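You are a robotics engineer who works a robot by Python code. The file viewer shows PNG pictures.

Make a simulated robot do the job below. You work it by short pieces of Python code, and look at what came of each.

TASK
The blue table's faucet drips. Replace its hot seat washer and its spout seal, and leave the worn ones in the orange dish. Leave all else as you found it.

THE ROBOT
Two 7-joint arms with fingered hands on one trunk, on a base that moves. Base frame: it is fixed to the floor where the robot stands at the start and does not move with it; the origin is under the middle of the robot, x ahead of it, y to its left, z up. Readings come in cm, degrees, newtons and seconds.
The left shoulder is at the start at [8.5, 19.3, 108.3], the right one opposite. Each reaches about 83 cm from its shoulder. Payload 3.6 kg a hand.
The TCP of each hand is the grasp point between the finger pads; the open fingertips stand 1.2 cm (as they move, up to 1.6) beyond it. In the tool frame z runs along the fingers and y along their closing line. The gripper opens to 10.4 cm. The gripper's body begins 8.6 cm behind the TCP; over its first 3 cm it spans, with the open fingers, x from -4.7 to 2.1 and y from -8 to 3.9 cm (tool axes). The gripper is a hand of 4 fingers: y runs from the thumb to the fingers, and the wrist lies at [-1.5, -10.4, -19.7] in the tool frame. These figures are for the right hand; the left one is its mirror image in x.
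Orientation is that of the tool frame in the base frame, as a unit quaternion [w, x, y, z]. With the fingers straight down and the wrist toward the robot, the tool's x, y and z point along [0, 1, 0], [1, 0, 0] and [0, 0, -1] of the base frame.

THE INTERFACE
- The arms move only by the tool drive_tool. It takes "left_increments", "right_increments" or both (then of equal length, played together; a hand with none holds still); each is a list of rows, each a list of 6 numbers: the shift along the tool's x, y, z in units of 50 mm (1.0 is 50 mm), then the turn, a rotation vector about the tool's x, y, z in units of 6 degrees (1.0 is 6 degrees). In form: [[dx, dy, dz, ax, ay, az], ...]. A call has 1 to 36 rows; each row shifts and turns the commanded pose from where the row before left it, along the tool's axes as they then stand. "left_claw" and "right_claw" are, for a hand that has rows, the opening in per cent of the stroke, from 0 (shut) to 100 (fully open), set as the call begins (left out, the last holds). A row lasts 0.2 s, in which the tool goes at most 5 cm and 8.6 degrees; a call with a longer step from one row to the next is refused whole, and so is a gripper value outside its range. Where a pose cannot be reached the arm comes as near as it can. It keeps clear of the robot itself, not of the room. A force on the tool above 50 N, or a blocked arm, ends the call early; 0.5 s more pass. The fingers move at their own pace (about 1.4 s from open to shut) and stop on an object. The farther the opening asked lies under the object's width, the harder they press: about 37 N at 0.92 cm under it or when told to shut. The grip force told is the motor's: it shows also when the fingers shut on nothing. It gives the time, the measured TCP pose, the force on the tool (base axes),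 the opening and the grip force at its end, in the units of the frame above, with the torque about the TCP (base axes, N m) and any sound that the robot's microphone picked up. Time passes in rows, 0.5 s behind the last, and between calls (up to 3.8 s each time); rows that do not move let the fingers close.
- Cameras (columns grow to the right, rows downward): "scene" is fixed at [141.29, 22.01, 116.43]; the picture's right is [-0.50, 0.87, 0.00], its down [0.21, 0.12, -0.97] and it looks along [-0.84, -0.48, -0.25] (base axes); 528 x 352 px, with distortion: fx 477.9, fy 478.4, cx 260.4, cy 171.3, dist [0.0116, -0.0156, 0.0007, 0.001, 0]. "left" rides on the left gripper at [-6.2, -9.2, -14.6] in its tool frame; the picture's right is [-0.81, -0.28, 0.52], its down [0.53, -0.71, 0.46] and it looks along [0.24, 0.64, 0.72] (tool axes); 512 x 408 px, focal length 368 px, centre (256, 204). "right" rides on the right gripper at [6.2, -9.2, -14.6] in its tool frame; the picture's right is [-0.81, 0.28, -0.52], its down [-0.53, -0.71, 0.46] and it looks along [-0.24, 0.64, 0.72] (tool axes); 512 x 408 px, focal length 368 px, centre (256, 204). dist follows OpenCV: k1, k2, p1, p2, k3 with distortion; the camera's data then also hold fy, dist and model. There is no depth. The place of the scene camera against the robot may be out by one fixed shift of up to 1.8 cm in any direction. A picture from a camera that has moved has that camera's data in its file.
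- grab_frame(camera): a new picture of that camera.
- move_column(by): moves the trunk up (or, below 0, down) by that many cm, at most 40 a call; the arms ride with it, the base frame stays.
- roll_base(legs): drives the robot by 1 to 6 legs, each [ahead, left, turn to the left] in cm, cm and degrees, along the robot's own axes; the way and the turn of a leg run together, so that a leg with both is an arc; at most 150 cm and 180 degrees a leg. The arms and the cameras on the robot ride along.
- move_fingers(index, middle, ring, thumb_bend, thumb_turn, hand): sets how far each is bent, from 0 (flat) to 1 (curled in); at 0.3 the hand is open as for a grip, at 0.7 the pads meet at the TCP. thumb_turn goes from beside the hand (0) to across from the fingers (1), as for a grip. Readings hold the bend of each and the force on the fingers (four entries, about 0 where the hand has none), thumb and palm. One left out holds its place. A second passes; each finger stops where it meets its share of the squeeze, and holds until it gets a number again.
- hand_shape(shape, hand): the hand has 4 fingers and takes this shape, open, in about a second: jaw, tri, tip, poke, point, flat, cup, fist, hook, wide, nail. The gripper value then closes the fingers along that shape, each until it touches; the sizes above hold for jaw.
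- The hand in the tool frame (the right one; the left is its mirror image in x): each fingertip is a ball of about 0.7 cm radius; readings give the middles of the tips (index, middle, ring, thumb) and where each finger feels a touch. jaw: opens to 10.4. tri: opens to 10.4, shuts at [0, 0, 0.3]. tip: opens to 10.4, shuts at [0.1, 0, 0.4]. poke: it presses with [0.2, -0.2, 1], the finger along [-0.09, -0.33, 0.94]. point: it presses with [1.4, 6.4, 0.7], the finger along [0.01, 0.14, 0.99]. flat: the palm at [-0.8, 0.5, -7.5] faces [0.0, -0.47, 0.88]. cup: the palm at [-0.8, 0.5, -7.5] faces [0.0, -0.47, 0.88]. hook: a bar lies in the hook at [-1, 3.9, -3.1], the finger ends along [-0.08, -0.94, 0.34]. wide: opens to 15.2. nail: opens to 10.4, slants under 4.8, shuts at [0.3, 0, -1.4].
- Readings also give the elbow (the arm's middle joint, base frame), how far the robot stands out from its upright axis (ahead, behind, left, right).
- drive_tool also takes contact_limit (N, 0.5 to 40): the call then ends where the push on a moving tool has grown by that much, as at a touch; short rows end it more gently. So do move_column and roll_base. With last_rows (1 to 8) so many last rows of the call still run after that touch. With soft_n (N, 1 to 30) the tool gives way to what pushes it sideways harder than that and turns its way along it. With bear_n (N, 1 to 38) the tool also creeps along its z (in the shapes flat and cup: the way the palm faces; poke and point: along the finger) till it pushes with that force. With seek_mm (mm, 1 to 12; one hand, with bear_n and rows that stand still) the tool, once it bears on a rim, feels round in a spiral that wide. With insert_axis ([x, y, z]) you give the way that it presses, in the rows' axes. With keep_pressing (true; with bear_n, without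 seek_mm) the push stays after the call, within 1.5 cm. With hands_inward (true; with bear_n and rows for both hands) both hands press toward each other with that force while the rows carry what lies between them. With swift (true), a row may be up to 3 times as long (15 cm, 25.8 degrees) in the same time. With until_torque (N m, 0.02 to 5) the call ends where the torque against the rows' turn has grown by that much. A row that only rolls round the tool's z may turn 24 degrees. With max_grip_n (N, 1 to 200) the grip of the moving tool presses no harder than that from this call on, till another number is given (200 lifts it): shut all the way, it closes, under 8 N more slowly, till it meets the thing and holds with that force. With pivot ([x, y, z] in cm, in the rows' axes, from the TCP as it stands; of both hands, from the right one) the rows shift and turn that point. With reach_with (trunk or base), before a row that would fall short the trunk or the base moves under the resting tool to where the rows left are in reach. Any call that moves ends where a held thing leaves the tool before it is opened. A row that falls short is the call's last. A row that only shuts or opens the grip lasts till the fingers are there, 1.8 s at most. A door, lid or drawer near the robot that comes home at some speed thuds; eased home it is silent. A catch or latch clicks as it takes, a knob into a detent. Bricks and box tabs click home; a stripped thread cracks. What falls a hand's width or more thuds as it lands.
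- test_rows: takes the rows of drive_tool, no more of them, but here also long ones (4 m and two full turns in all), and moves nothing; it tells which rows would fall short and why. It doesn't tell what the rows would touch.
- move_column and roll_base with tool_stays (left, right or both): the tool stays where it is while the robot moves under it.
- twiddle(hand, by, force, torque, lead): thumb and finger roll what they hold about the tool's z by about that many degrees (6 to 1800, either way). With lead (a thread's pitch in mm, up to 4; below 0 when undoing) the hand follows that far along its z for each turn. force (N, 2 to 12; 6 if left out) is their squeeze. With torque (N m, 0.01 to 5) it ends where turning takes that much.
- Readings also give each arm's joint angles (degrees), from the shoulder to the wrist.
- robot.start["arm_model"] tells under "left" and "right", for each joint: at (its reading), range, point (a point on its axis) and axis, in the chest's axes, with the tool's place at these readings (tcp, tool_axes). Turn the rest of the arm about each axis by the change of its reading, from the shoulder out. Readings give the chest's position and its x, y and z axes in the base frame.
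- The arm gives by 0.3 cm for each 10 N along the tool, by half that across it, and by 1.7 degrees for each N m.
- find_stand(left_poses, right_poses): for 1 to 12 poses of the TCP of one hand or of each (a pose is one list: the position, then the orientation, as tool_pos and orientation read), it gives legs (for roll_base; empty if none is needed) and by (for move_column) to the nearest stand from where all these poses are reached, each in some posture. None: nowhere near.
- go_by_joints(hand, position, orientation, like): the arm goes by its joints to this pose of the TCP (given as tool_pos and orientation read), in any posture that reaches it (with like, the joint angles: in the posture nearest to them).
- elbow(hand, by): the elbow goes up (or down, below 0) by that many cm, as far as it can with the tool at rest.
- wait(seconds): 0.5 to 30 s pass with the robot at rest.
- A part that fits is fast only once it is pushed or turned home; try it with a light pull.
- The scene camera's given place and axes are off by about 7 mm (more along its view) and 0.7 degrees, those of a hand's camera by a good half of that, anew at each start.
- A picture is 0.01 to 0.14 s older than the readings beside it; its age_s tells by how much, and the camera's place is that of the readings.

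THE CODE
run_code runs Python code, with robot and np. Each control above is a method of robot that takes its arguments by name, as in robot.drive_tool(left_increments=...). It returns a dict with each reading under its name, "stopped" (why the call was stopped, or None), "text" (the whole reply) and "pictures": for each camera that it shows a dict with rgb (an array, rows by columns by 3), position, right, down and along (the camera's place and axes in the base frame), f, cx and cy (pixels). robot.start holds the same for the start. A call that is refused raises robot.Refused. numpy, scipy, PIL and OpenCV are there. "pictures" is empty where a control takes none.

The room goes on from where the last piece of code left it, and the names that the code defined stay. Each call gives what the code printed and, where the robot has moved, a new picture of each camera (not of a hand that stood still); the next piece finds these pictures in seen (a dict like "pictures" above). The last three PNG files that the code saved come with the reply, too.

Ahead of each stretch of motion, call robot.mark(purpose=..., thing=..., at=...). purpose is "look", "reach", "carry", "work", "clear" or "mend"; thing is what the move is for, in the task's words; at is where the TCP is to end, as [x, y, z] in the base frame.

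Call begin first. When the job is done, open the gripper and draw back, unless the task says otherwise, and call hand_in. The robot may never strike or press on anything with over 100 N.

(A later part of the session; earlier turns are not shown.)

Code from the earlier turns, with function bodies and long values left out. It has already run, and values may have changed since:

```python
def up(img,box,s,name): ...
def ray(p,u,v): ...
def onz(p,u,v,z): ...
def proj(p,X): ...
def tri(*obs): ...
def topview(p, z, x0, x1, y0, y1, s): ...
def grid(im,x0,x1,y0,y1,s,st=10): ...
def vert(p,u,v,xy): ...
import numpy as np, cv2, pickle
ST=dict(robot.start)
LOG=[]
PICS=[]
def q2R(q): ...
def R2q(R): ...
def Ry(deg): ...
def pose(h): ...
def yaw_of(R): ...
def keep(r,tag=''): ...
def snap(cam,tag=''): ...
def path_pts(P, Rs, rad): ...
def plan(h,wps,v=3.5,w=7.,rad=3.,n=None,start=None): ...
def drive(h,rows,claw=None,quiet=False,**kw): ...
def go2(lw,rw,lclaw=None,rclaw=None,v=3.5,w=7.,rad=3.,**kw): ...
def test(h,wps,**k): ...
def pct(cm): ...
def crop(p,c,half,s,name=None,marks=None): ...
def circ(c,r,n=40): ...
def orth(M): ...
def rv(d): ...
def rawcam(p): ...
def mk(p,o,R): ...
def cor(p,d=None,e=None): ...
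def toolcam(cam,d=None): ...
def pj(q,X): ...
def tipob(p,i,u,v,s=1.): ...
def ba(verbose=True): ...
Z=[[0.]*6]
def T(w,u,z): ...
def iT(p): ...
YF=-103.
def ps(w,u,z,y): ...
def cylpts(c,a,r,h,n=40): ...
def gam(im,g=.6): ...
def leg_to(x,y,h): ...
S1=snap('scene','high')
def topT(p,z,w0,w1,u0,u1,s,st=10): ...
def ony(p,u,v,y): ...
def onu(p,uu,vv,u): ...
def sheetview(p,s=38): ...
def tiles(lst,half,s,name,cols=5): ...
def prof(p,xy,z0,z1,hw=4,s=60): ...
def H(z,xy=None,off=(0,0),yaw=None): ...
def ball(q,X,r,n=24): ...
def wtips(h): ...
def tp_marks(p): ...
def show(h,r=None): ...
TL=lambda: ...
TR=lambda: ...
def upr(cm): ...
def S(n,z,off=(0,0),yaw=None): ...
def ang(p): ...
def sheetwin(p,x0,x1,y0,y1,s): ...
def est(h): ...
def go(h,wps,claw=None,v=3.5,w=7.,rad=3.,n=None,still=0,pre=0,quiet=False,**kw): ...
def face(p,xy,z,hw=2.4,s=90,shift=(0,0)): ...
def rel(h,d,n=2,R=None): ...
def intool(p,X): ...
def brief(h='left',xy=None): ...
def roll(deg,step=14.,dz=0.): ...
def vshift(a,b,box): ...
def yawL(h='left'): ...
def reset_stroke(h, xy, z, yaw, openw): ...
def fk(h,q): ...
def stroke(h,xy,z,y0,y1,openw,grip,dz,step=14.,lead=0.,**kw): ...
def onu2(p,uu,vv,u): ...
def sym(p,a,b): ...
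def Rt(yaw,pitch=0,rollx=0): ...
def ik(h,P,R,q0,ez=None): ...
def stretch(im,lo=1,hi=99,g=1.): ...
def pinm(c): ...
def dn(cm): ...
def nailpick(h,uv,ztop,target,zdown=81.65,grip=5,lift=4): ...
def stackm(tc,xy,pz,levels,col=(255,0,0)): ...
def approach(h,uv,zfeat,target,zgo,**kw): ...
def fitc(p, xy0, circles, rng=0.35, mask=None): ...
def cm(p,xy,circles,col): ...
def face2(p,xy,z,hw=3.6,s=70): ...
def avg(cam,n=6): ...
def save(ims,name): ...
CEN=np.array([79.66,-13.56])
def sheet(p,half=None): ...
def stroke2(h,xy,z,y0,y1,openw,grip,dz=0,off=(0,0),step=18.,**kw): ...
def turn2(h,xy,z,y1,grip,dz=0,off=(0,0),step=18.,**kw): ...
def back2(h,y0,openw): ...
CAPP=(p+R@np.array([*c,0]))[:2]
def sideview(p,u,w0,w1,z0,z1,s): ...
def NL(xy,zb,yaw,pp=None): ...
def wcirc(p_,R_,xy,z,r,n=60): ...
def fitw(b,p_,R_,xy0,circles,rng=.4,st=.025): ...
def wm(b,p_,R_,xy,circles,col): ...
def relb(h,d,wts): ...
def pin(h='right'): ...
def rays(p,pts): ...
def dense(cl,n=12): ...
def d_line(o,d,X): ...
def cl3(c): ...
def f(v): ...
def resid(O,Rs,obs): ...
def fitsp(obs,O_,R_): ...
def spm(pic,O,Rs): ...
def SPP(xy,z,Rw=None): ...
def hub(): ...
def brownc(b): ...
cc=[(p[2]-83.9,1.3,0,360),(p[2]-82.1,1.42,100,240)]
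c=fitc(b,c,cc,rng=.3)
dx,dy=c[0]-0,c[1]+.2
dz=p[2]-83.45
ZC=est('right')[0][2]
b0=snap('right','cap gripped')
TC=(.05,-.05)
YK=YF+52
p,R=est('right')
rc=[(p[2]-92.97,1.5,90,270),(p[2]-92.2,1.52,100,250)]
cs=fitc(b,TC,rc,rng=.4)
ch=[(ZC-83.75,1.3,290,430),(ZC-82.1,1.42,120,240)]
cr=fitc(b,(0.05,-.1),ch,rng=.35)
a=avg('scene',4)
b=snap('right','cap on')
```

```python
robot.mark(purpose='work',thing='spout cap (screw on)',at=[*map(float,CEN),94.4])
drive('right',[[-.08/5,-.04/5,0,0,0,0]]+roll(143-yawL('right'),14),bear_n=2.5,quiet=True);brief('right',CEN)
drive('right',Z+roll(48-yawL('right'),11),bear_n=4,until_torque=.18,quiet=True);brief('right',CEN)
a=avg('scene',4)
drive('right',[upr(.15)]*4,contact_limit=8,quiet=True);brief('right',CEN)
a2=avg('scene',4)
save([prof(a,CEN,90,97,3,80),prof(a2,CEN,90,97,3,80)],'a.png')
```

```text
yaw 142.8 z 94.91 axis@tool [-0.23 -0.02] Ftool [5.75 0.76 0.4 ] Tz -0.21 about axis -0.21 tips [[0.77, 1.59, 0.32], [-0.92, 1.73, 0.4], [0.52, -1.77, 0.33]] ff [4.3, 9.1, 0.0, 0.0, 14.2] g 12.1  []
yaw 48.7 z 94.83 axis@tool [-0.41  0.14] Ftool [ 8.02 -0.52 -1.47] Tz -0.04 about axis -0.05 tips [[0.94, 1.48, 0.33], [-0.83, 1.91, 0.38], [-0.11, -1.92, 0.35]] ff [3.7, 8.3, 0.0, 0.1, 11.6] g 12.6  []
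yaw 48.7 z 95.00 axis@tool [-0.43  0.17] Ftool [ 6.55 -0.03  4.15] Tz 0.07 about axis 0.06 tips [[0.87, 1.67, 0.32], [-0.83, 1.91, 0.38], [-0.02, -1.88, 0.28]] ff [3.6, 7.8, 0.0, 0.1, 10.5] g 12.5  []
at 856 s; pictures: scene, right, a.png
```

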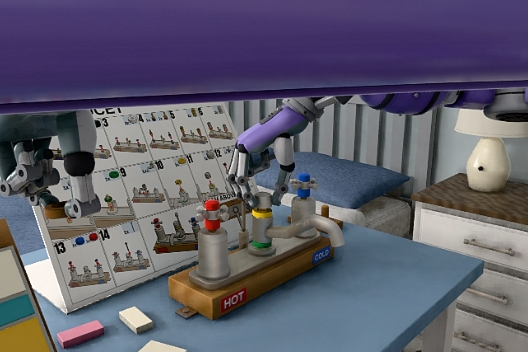

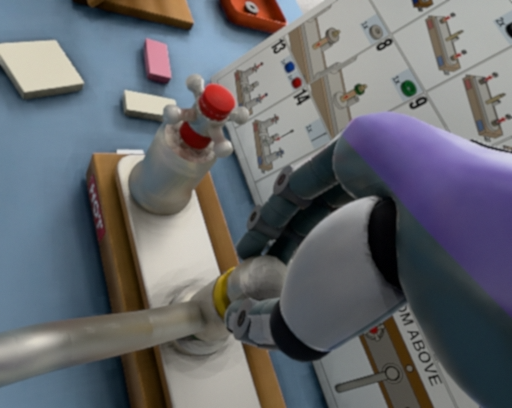

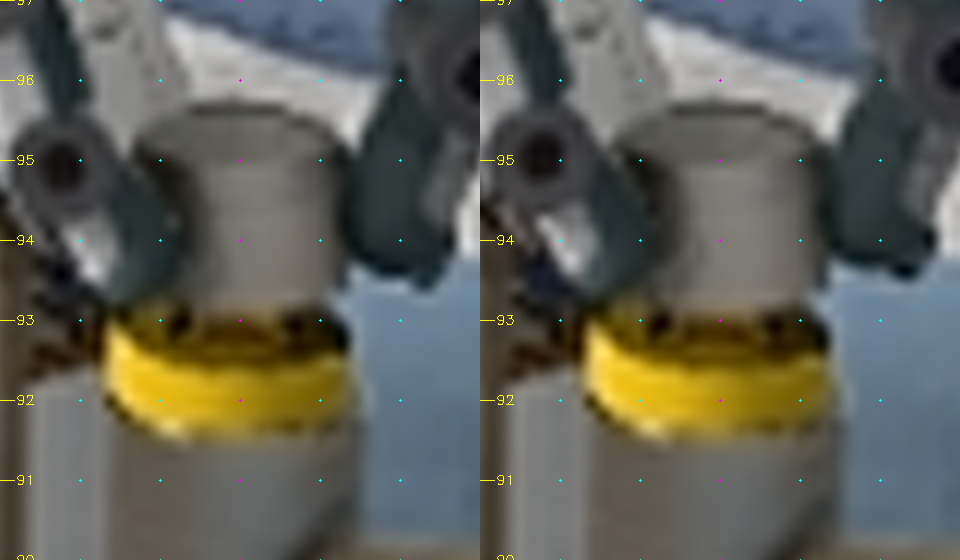

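```python
TURN=95;ims=[]
def cwstroke(z,y0=143,y1=48,grip=11,tq=.15,xy=None):
    xy=CEN+[.05,0] if xy is None else xy
    drive('right',Z,claw=pct(4.0),quiet=True) if False else None
    back2('right',y0,4.0)
    r=turn2('right',xy,z,y1,grip,off=(.1,-.08),step=16.,until_torque=tq);return r
for k in range(3):
    cwstroke(95.0-TURN/360*.17);TURN+=143-yawL('right')
    ims.append(prof(snap('scene','cap down stroke'),CEN,90,97,2.5,70))
    if ST['stopped']: break
print(TURN);save(ims,'a.png')
```

```text
corr [-0.21  0.13  0.34] yaw 48.0 z 94.98 axis@tool [ 0.18 -0.14] Ftool [-3.89  1.55 -0.79] Tz 0.04 about axis 0.04 tips [[0.88, 1.68, 0.41], [-0.89, 1.54, 0.36], [0.0, -2.2, 0.26]] ff [5.2, 6.4, 0.0, 0.1, 9.1] g 10.8  []
corr [-0.03  0.01 -0.04] yaw 47.7 z 94.95 axis@tool [-0.08 -0.13] Ftool [-5.61  0.38  0.27] Tz 0.04 about axis 0.03 tips [[0.92, 1.54, 0.42], [-1.02, 1.52, 0.38], [-0.16, -2.28, 0.36]] ff [4.8, 6.0, 0.1, 0.0, 9.7] g 10.9  []
corr [ 0.11 -0.08  0.08] yaw 47.6 z 94.77 axis@tool [ 0.04 -0.18] Ftool [-3.7   0.61 -0.41] Tz 0.03 about axis 0.02 tips [[0.71, 1.58, 0.33], [-0.92, 1.48, 0.38], [-0.12, -2.12, 0.28]] ff [4.6, 6.5, 0.0, 0.0, 9.6] g 11.3  []
380.7673775995013
at 876 s; pictures: scene, right, a.png
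```

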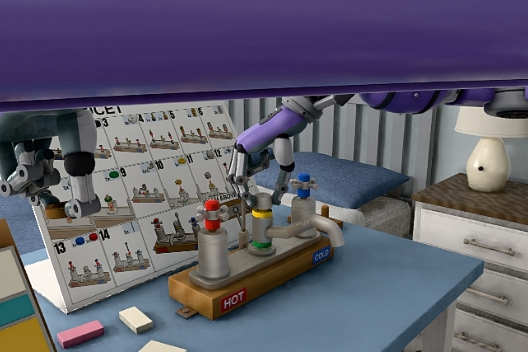

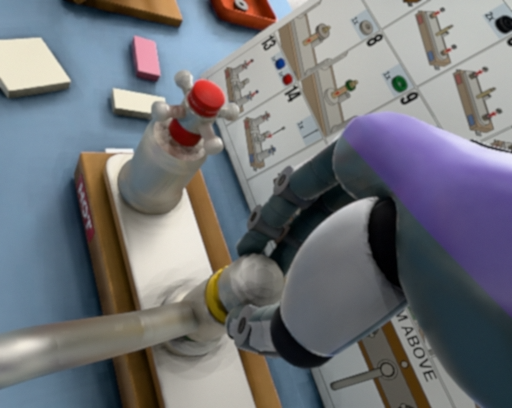

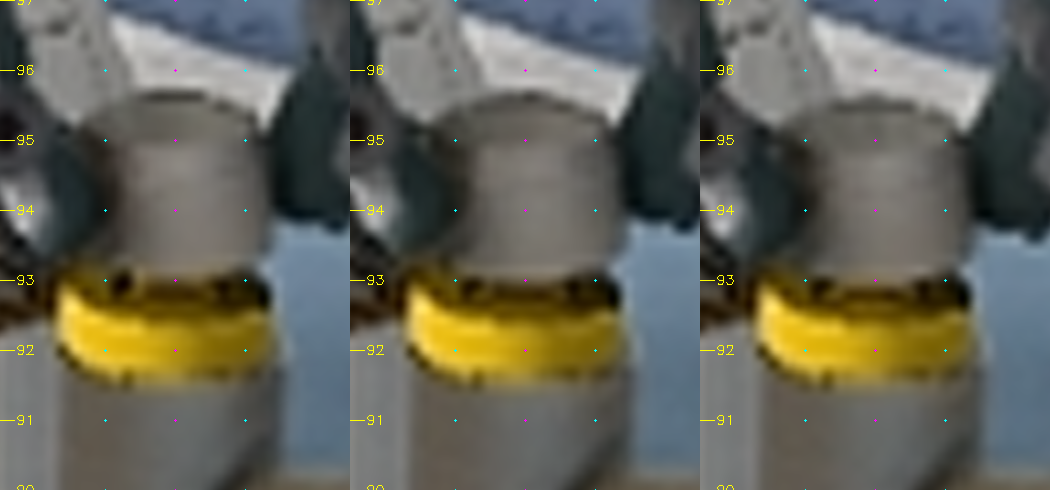

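```python
def cwstroke(z,y0=143,y1=48,grip=11,tq=.15):
    back2('right',y0,4.0)
    return turn2('right',CEN+[.02,-.13],z,y1,grip,off=(0,0),step=16.,until_torque=tq)
ims=[]
for k in range(10):
    cwstroke(max(94.4,95.0-TURN/360*.16));TURN+=143-yawL('right')
    if k%2 or ST['stopped']: ims.append(prof(snap('scene','cap down stroke'),CEN,90,97,2.2,60))
    if ST['stopped']: break
print(TURN);save(ims,'a.png');print(ST['left_finger_gap'],ST['left_grip_force'])
```

```text
corr [-0.06 -0.05  0.02] yaw 47.8 z 94.89 axis@tool [-0.01 -0.02] Ftool [-3.2  -2.59  0.08] Tz 0.04 about axis 0.04 tips [[0.78, 1.66, 0.37], [-0.89, 1.61, 0.37], [-0.11, -2.06, 0.32]] ff [4.2, 5.2, 0.0, 0.0, 10.5] g 11.3  []
corr [ 0.02 -0.12  0.06] yaw 48.0 z 94.74 axis@tool [0.08 0.03] Ftool [-0.58 -3.7   0.19] Tz 0.03 about axis 0.03 tips [[0.87, 1.71, 0.37], [-0.88, 1.61, 0.45], [-0.06, -1.9, 0.35]] ff [3.8, 4.0, 0.1, 0.0, 10.9] g 10.7  []
corr [-0.08  0.01  0.1 ] yaw 47.7 z 94.57 axis@tool [0.07 0.13] Ftool [-2.75 -2.88  0.58] Tz 0.06 about axis 0.06 tips [[0.81, 1.71, 0.36], [-0.84, 1.57, 0.33], [-0.15, -1.96, 0.3]] ff [4.2, 4.3, 0.0, 0.1, 11.3] g 11.2  []
corr [0.05 0.11 0.02] yaw 47.8 z 94.62 axis@tool [0.08 0.01] Ftool [-2.66 -1.6  -0.62] Tz 0.06 about axis 0.06 tips [[0.77, 1.82, 0.3], [-0.89, 1.59, 0.36], [-0.11, -2.01, 0.35]] ff [4.1, 5.2, 0.0, 0.0, 10.2] g 11.4  []
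corr [-0.04 -0.12  0.08] yaw 48.0 z 94.53 axis@tool [-0.03 -0.03] Ftool [-2.55 -1.42 -0.09] Tz 0.01 about axis 0.01 tips [[0.96, 1.74, 0.47], [-0.91, 1.46, 0.22], [-0.15, -2.1, 0.29]] ff [6.0, 3.7, 0.0, 0.0, 10.5] g 11.0  []
corr [ 0.02  0.05 -0.05] yaw 48.0 z 94.57 axis@tool [0.06 0.05] Ftool [ 0.28 -0.05  0.  ] Tz 0.02 about axis 0.02 tips [[0.9, 1.63, 0.4], [-0.75, 1.78, 0.28], [0.07, -1.98, 0.29]] ff [7.3, 4.5, 0.0, 0.0, 10.4] g 10.9  []
corr [-0.06  0.02  0.03] yaw 47.9 z 94.59 axis@tool [0.04 0.16] Ftool [-2.48 -3.44  0.18] Tz 0.05 about axis 0.05 tips [[0.83, 1.58, 0.49], [-0.88, 1.48, 0.23], [-0.06, -2.08, 0.28]] ff [6.5, 3.2, 0.1, 0.1, 12.3] g 11.4  []
corr [ 0.   -0.03  0.17] yaw 47.4 z 94.47 axis@tool [0.06 0.  ] Ftool [-2.79 -3.37  0.17] Tz 0.07 about axis 0.07 tips [[0.93, 1.75, 0.38], [-0.86, 1.56, 0.35], [-0.21, -1.96, 0.19]] ff [4.5, 4.4, 0.0, 0.1, 10.8] g 11.6  []
corr [-0.05 -0.02 -0.1 ] yaw 47.7 z 94.47 axis@tool [0.15 0.03] Ftool [-4.66 -3.46 -0.31] Tz 0.05 about axis 0.05 tips [[0.79, 1.84, 0.31], [-0.88, 1.48, 0.32], [-0.11, -1.94, 0.3]] ff [3.6, 3.9, 0.0, 0.0, 11.3] g 10.7  []
corr [0.08 0.03 0.18] yaw 47.8 z 94.36 axis@tool [0.06 0.13] Ftool [-4.88 -5.59 -0.13] Tz 0.03 about axis 0.03 tips [[0.94, 1.72, 0.41], [-1.0, 1.54, 0.34], [-0.07, -2.05, 0.38]] ff [3.9, 3.9, 0.0, 0.0, 12.8] g 11.0  []
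1332.6165430470808
2.33 5.6
at 938 s; pictures: scene, right, a.png
```

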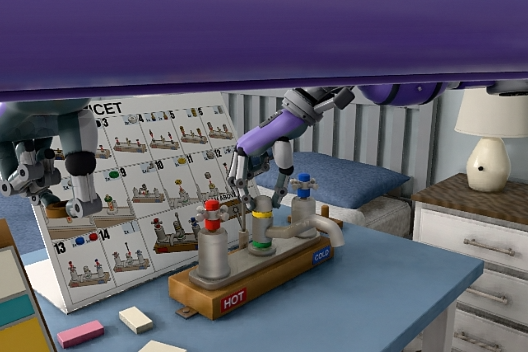

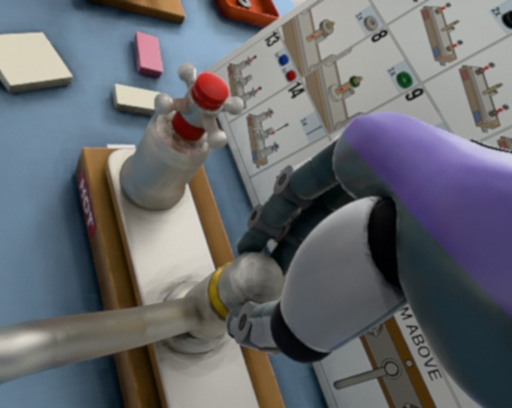

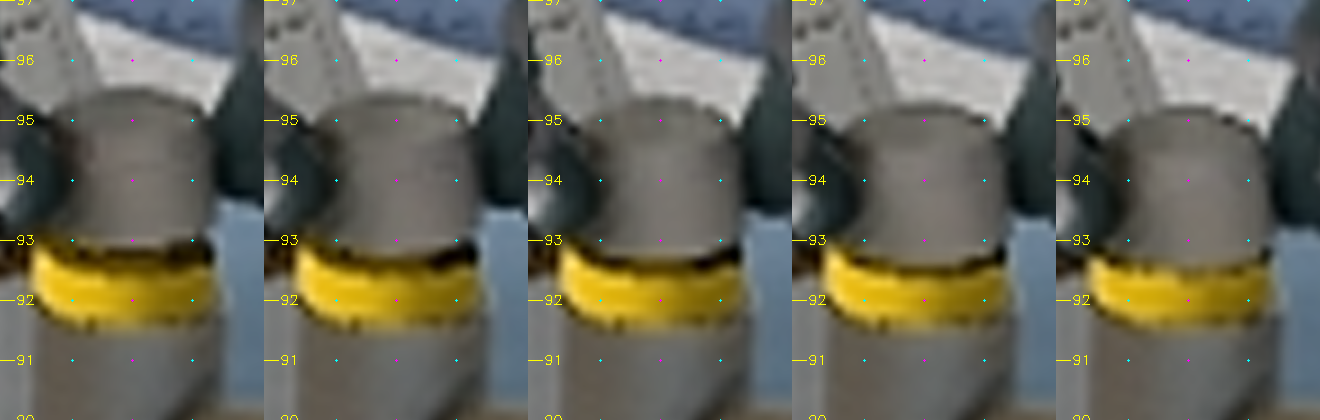

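```python
def spoutx():
    a=snap('scene','spout check');return a
ims=[];ims2=[]
def one(grip=12,tq=.12):
    global TURN
    back2('right',143,4.0)
    turn2('right',CEN+[.0,-.03],94.42,48,grip,off=(0,0),step=11.,until_torque=tq);TURN+=143-yawL('right')
    a=avg('scene',4);ims.append(prof(a,CEN,90,97,2.2,60));ims2.append(crop(a,(325,228),26,8));return a
a=one()
save([prof(S1,CEN,90,97,2.2,60)]+ims+[crop(S1,(325,228),26,8)]+ims2,'a.png');print(TURN)
```

```text
corr [0.01 0.03 0.07] yaw 48.0 z 94.29 axis@tool [-0.02 -0.2 ] Ftool [-1.97 -3.82  0.68] Tz 0.05 about axis 0.05 tips [[0.89, 1.67, 0.4], [-0.92, 1.6, 0.33], [-0.04, -2.04, 0.25]] ff [6.7, 4.5, 0.0, 0.0, 13.0] g 11.6  []
1427.594696113474
at 946 s; pictures: scene, a.png
```

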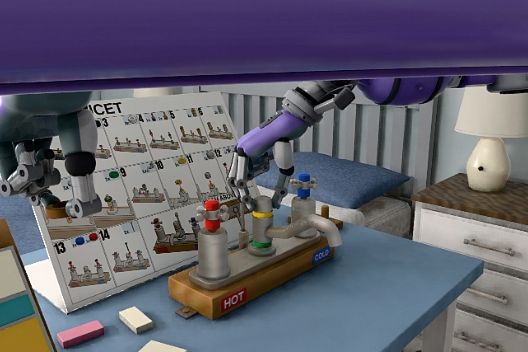

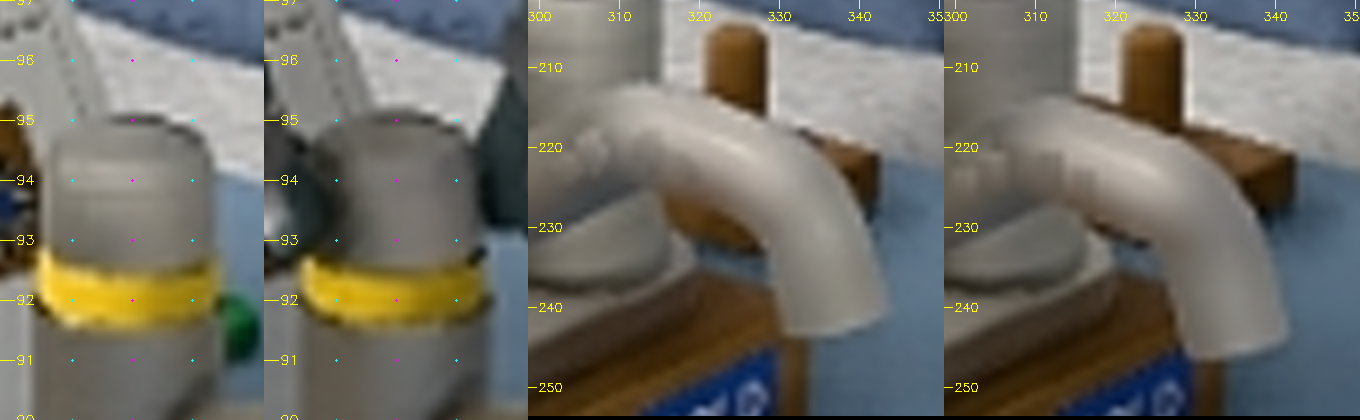

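```python
ims=[];ims2=[]
a=one()
save([prof(S1,CEN,90,97,2.2,60)]+ims+[crop(S1,(325,228),26,8)]+ims2,'a.png');print(TURN)
```

```text
corr [ 0.16 -0.01 -0.18] yaw 48.4 z 94.32 axis@tool [0.04 0.06] Ftool [-0.29 -3.39  1.1 ] Tz 0.09 about axis 0.09 tips [[0.89, 1.62, 0.41], [-0.83, 1.66, 0.24], [-0.01, -1.97, 0.33]] ff [5.9, 4.3, 0.0, 0.0, 12.0] g 12.1  []
1522.2100943285207
at 952 s; pictures: scene, a.png
```

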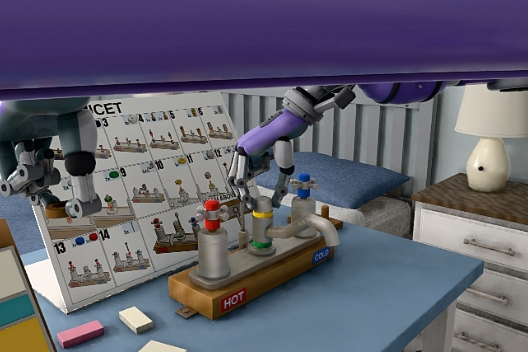

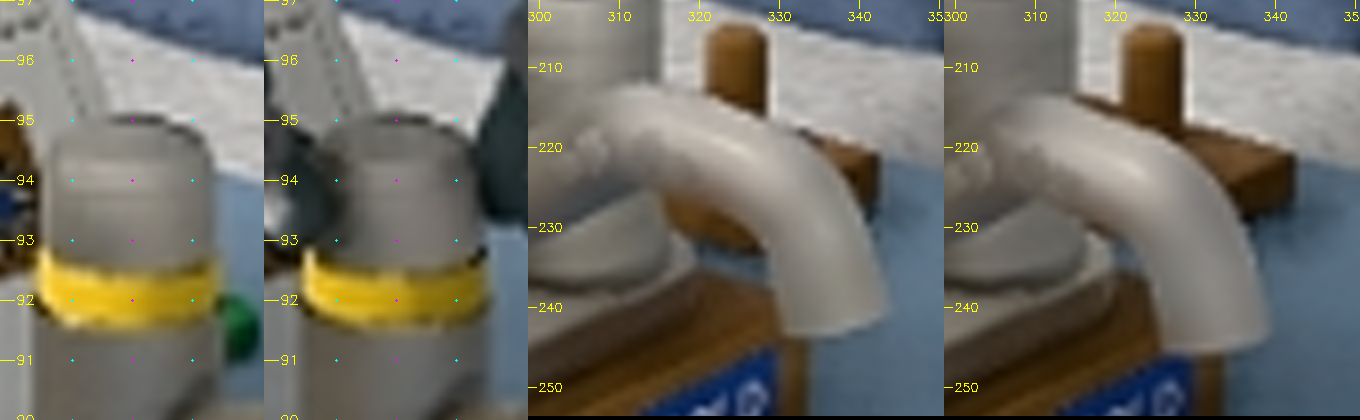

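```python
back2('right',135,4.0)
p,R=est('right');e=np.clip(R.T@(np.array([*(CEN+[.0,-.03]),94.42])-p),-.5,.5)
drive('right',[[*map(float,e/5),0,0,0]]+Z*4,claw=0,max_grip_n=22,quiet=True);brief('right',CEN);y0=yawL('right')
drive('right',[[0,0,.0005,0,0,.8]]*17,until_torque=.2,quiet=True);brief('right',CEN);TURN+=y0-yawL('right')
a=avg('scene',4)
save([prof(S1,CEN,90,97,2.2,60),prof(a,CEN,90,97,2.2,60),crop(S1,(325,228),26,8),crop(a,(325,228),26,8)],'a.png');print(TURN)
```

```text
yaw 134.7 z 94.36 axis@tool [ 0.1  -0.05] Ftool [-0.48 -0.18  0.6 ] Tz 0.00 about axis -0.00 tips [[0.95, 1.7, 0.47], [-0.88, 1.62, 0.29], [0.01, -1.96, 0.3]] ff [8.0, 6.3, 0.0, 0.0, 13.8] g 15.5  []
yaw 64.2 z 94.36 axis@tool [ 0.06 -0.12] Ftool [-4.22 -0.45 -0.33] Tz 0.20 about axis 0.19 tips [[0.91, 1.64, 0.39], [-0.79, 1.44, 0.34], [-0.2, -1.94, 0.34]] ff [14.1, 7.4, 0.0, 0.0, 23.5] g 22.0 stopped in row 16 (right hand): the torque grew by the amount asked; the commanded pose is now the measured one []
1592.719306414247
at 961 s; pictures: scene, right, a.png
```

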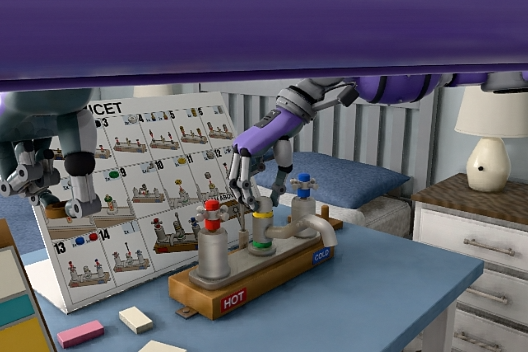

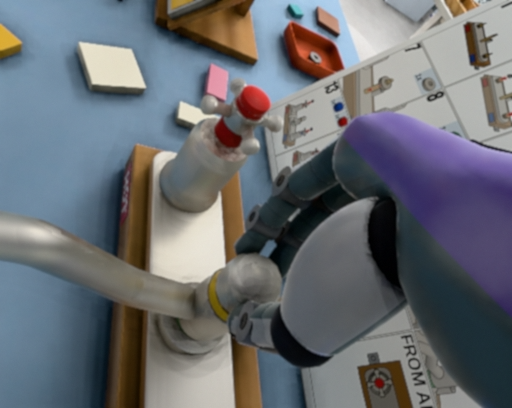

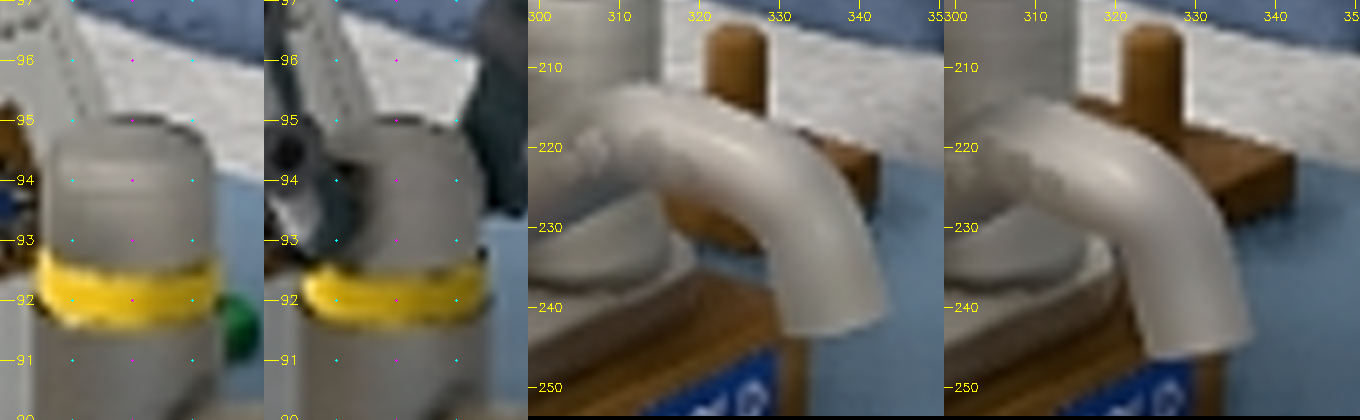

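```python
for k in range(3):
    y0=yawL('right')
    drive('right',[[-.01*(k==0),0,.0005,0,0,.4]]*2,claw=0,max_grip_n=28,quiet=True);brief('right',CEN);TURN+=y0-yawL('right')
    if ST['right_ft_torque'][2]>.34: break
a=avg('scene',4)
save([prof(S1,CEN,90,97,2.2,60),prof(a,CEN,90,97,2.2,60),crop(S1,(325,228),26,8),crop(a,(325,228),26,8)],'a.png');print(TURN)
```

```text
yaw 59.8 z 94.25 axis@tool [ 0.24 -0.07] Ftool [-4.63 -1.12 -1.32] Tz 0.20 about axis 0.19 tips [[0.91, 1.64, 0.39], [-0.86, 1.34, 0.4], [-0.09, -2.04, 0.26]] ff [18.1, 9.9, 0.1, 0.1, 27.8] g 27.8  []
yaw 54.9 z 94.27 axis@tool [ 0.26 -0.08] Ftool [-5.06 -1.86  0.16] Tz 0.27 about axis 0.26 tips [[0.91, 1.64, 0.39], [-0.86, 1.34, 0.4], [-0.24, -2.03, 0.24]] ff [18.4, 9.0, 0.1, 0.0, 29.7] g 27.8  []
yaw 50.4 z 94.34 axis@tool [ 0.44 -0.09] Ftool [-4.89 -0.84 -1.04] Tz 0.31 about axis 0.30 tips [[0.91, 1.64, 0.39], [-0.86, 1.34, 0.4], [-0.15, -1.88, 0.17]] ff [20.2, 8.5, 0.0, 0.1, 30.2] g 27.9  []
1606.4524544965566
at 963 s; pictures: scene, right, a.png
```

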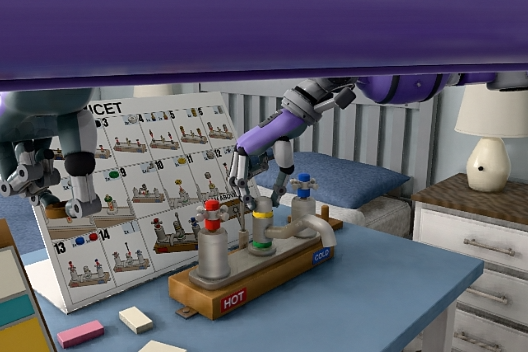

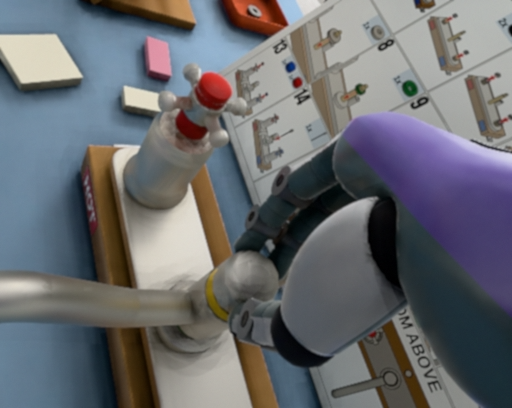

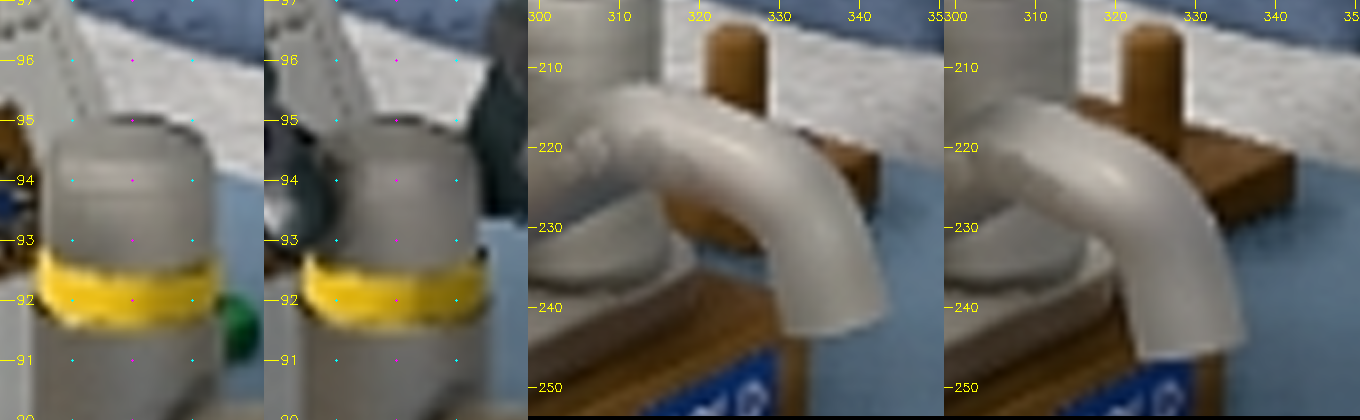

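```python
RP=(T(-16,-22,108),Ry(YF+20))
robot.mark(purpose='clear',thing='spout cap',at=[float(x) for x in RP[0]])
drive('right',Z*2+[upr(.5),upr(1.3),upr(2)],claw=pct(4.6),quiet=True);b=avg('right',4)
go('right',[H(103,CEN,(0,0),YF+50),RP],rad=3,claw=pct(6))
a=avg('scene',8);c=avg('right',4)
save([prof(S1,CEN,85,98,4,55),prof(a,CEN,85,98,4,55),crop(b,(205,310),70,5)],'a.png')
save([crop(S1,(262,235),100,4),crop(a,(262,235),100,4)],'b.png');show('left')
```

```text
[right] t=969.0 pos [ 61.7    7.06 108.11] T [-16.09 -22.16 108.11] yaw 20.3 tilt [-0.1 -0.2] F [-0.8, 0.1, -0.3] Tq [0.02, -0.02, 0.01] gap 5.86 grip 0.0
    tips [[0.86, 3.71, 0.37], [-0.87, 3.7, 0.46], [-2.47, -0.71, -5.61], [-0.02, -3.83, 0.3]] ff [0.0, 0.1, 0.1, 0.0, 0.0, 0.0] q [114.6, 97.6, -72.6, 132.8, 90.3, -66.8, 18.5]
[left] t=969.0 pos [114.6  -13.6  102.07] T [ -7.86  34.03 102.07] yaw 5.0 tilt [0.9 4.6] F [-0.2, 0.0, -0.5] Tq [-0.01, 0.0, 0.02] gap 2.33 grip 6.6
    tips [[-0.21, 1.8, -1.41], [0.83, -0.21, -5.83], [2.45, -0.34, -6.59], [-0.24, -2.14, -1.51]] ff [6.7, 0.1, 0.0, 0.0, 6.8, 0.0] q [109.5, 68.6, -78.6, 124.0, 63.9, -79.9, 60.1]
     left_touch: [[-0.19, 1.28, -1.32], -, -, [-0.12, -1.56, -1.21]]
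at 969 s; pictures: scene, right, a.png, b.png
```

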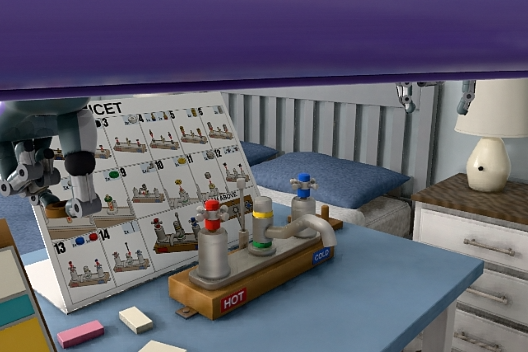

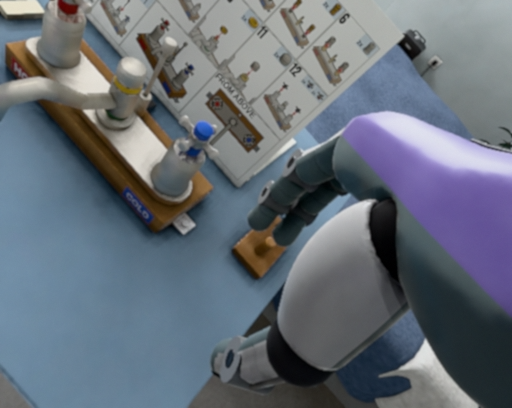

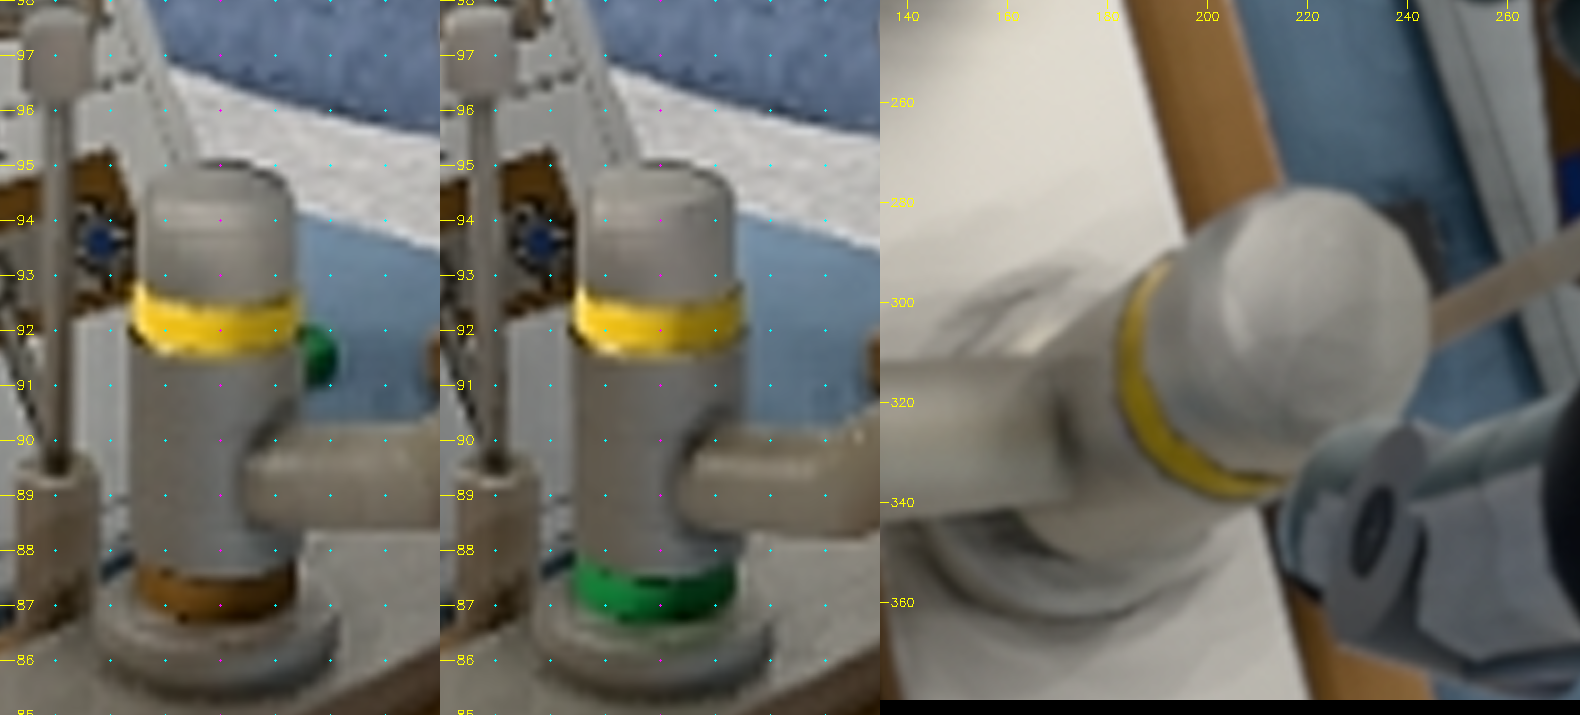

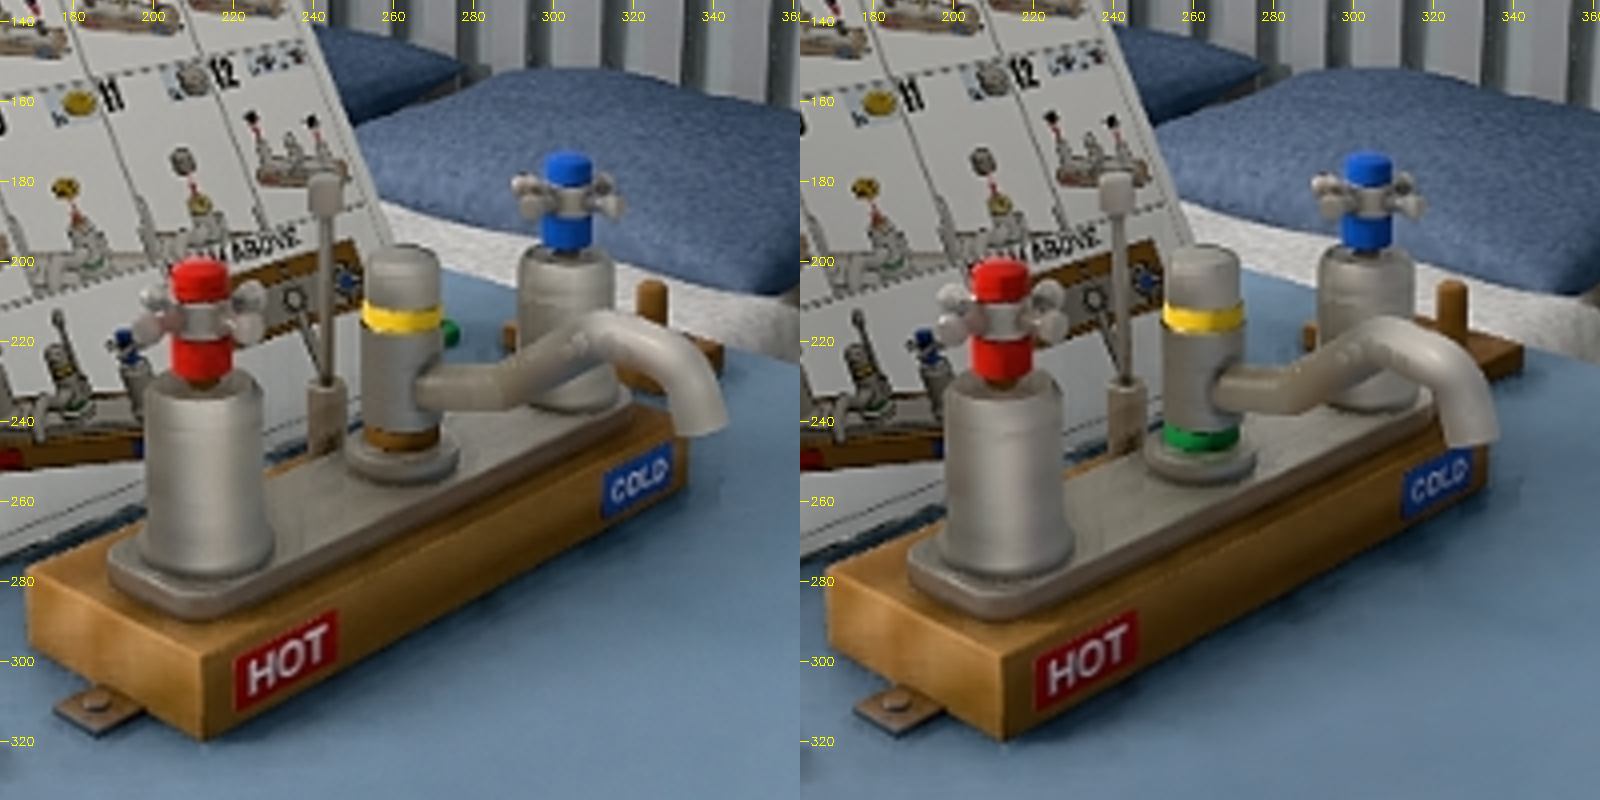

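```python
def edgez(p):
    im=prof(p,CEN,94.5,95.8,.6,200).astype(float)[:,130:220].mean((1,2));g=np.gradient(im);i=np.argmin(g[20:-20])+20
    w=np.clip(-g[i-25:i+25],0,None)**2;return 95.8-((w*np.arange(i-25,i+25)).sum()/w.sum()+.5)/200
print('cap top first',edgez(S1),edgez(PICS[216]),edgez(PICS[184]),'now',edgez(a))
for i,r in enumerate(LOG):
    q=iT(r['left_tool_pos']) if 'left_tool_pos' in r else None
    if q is not None and q[1]>36 and i>60 and i<150: print(i,r['clock'],q,r['left_shape'],r['left_contact_force'],r['left_finger_gap'],r.get('robot x, y, heading'),iT(r['left_elbow']),r.get('stopped'))
save([PICS[121]['rgb'],PICS[122]['rgb']],'a.png')
save([topT(cor(PICS[122]),82.6,15,31,34,50,45,2),topT(cor(PICS[122]),83.85,15,31,34,50,45,2)],'b.png')
```

```text
cap top first 95.09964614508681 95.1012793464671 95.10160955159581 now 95.09748843729999
123 337.1 [  5.08  39.37 101.79] nail [-0.2, 0.0, 0.6] 1.68 [102.1, 24.72, -101.9] [-23.42  61.27 122.61] None
124 339.6 [22.75 41.02 88.98] nail [0.1, 0.7, -0.3] 1.67 [102.1, 24.68, -101.9] [-11.01  51.04 117.79] None
125 342.1 [22.59 41.31 83.74] nail [-1.1, -0.4, -0.3] 1.67 [102.1, 24.68, -101.9] [-10.55  50.07 114.7 ] None
126 344.6 [22.61 41.53 88.37] nail [0.4, -0.8, 0.1] 3.48 [102.1, 24.69, -101.9] [-11.29  51.16 117.39] None
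at 969 s; pictures: a.png, b.png
```

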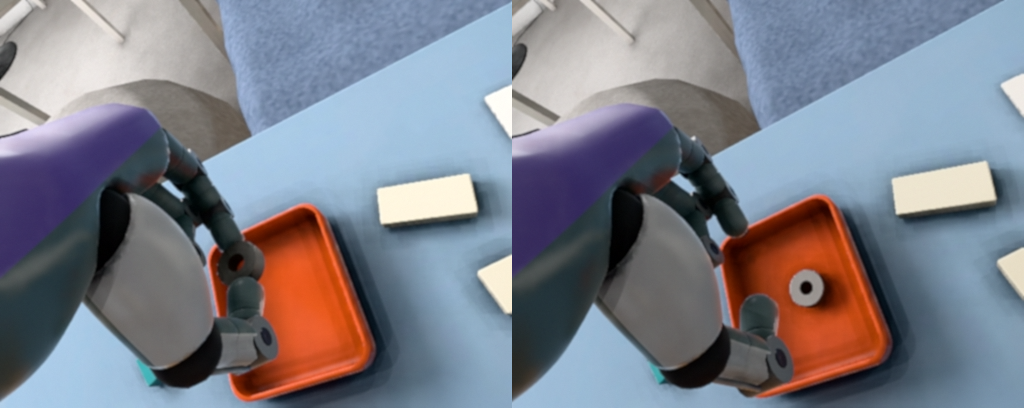

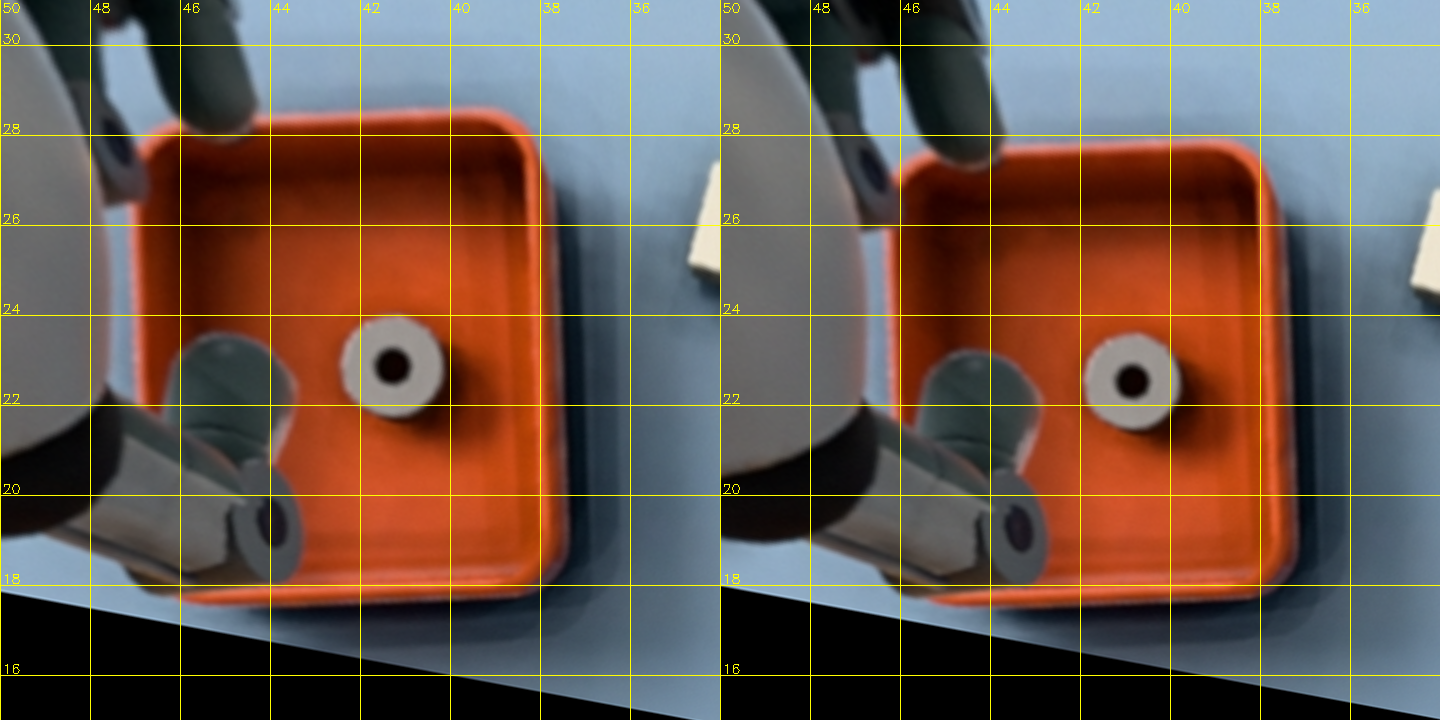

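```python
RDISH=Rt(10,9)
robot.mark(purpose='carry',thing='worn spout seal (to the orange dish)',at=[float(x) for x in T(22.8,44,83.7)])
r=robot.roll_base(legs=[[13,5,0]]);keep(r);print(r['stopped'],r['robot x, y, heading']);show('left');show('right')
wp=[(T(22.6,43.5,102),RDISH),(T(22.8,44,89),RDISH)]
test('left',wp+[(T(22.8,44.1,83.7),RDISH)])
```

```text
None [102.37, 24.83, -102.1]
[left] t=970.7 pos [116.74 -27.42 102.02] T [  5.13  39.23 102.02] yaw 4.9 tilt [1.  4.7] F [0.6, 0.8, 0.1] Tq [0.01, 0.03, 0.0] gap 2.33 grip 5.8
    tips [[-0.21, 1.8, -1.41], [0.83, -0.21, -5.83], [2.45, -0.34, -6.59], [-0.24, -2.14, -1.51]] ff [6.7, 0.0, 0.0, 0.0, 6.8, 0.0] q [109.5, 68.6, -78.6, 124.0, 63.8, -79.9, 60.1]
     left_touch: [[-0.19, 1.36, -1.33], -, -, [-0.1, -1.46, -1.24]]
[right] t=970.7 pos [ 63.92  -6.75 108.08] T [ -3.13 -16.89 108.08] yaw 20.2 tilt [-0.1 -0. ] F [0.6, 0.0, 1.2] Tq [0.03, 0.04, -0.01] gap 5.86 grip 0.1
    tips [[0.86, 3.71, 0.37], [-0.87, 3.7, 0.46], [-2.47, -0.71, -5.61], [-0.02, -3.83, 0.3]] ff [0.1, 0.0, 0.1, 0.1, 0.1, 0.1] q [114.6, 97.5, -72.6, 132.8, 90.3, -66.8, 18.5]
every row is in reach
left fingertips at the last pose, as now bent (base frame): [[117.1, -47.6, 84.8], [118.2, -46.3, 89.5], [119.9, -46.3, 90.3], [117.3, -43.7, 85.6]]
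at 971 s; pictures: scene, right, left
```

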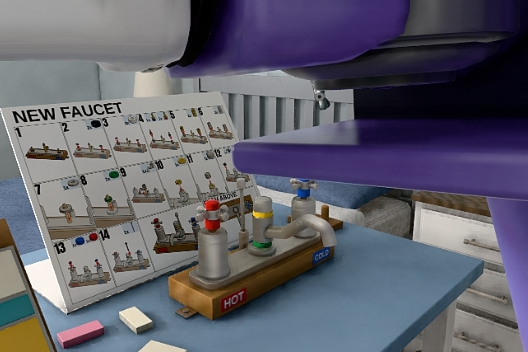

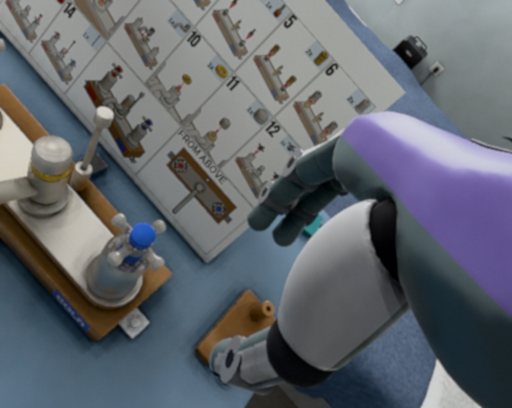

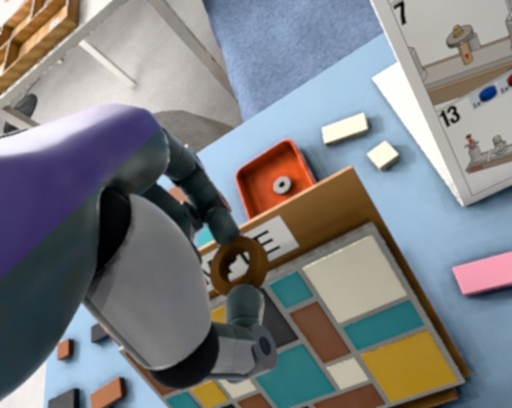

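```python
go('left',wp,rad=6,still=1)
b=snap('left','above dish');p,R=est('left');print(iT(ST['left_elbow']),'seal centre',iT(p+R@[-.3,-.15,-1.2]))
save([topT(cor(b),83,15,31,34,50,45,2),topT(cor(b),83.85,15,31,34,50,45,2)],'b.png')
```

```text
[left] t=973.8 pos [117.26 -45.68  88.98] T [22.8  43.84 88.98] yaw 10.0 tilt [0.5 8.7] F [0.5, -1.0, 0.0] Tq [-0.02, 0.0, 0.01] gap 2.33 grip 5.4
    tips [[-0.21, 1.8, -1.41], [0.83, -0.21, -5.83], [2.45, -0.34, -6.59], [-0.24, -2.14, -1.51]] ff [6.6, 0.0, 0.0, 0.0, 6.7, 0.0] q [99.6, 41.6, -81.7, 65.0, 63.3, -60.0, 37.8]
     left_touch: [[-0.22, 1.29, -1.2], -, -, [-0.1, -1.47, -1.17]]
[-12.38  52.06 113.84] seal centre [22.83 43.47 90.13]
at 974 s; pictures: scene, left, b.png
```

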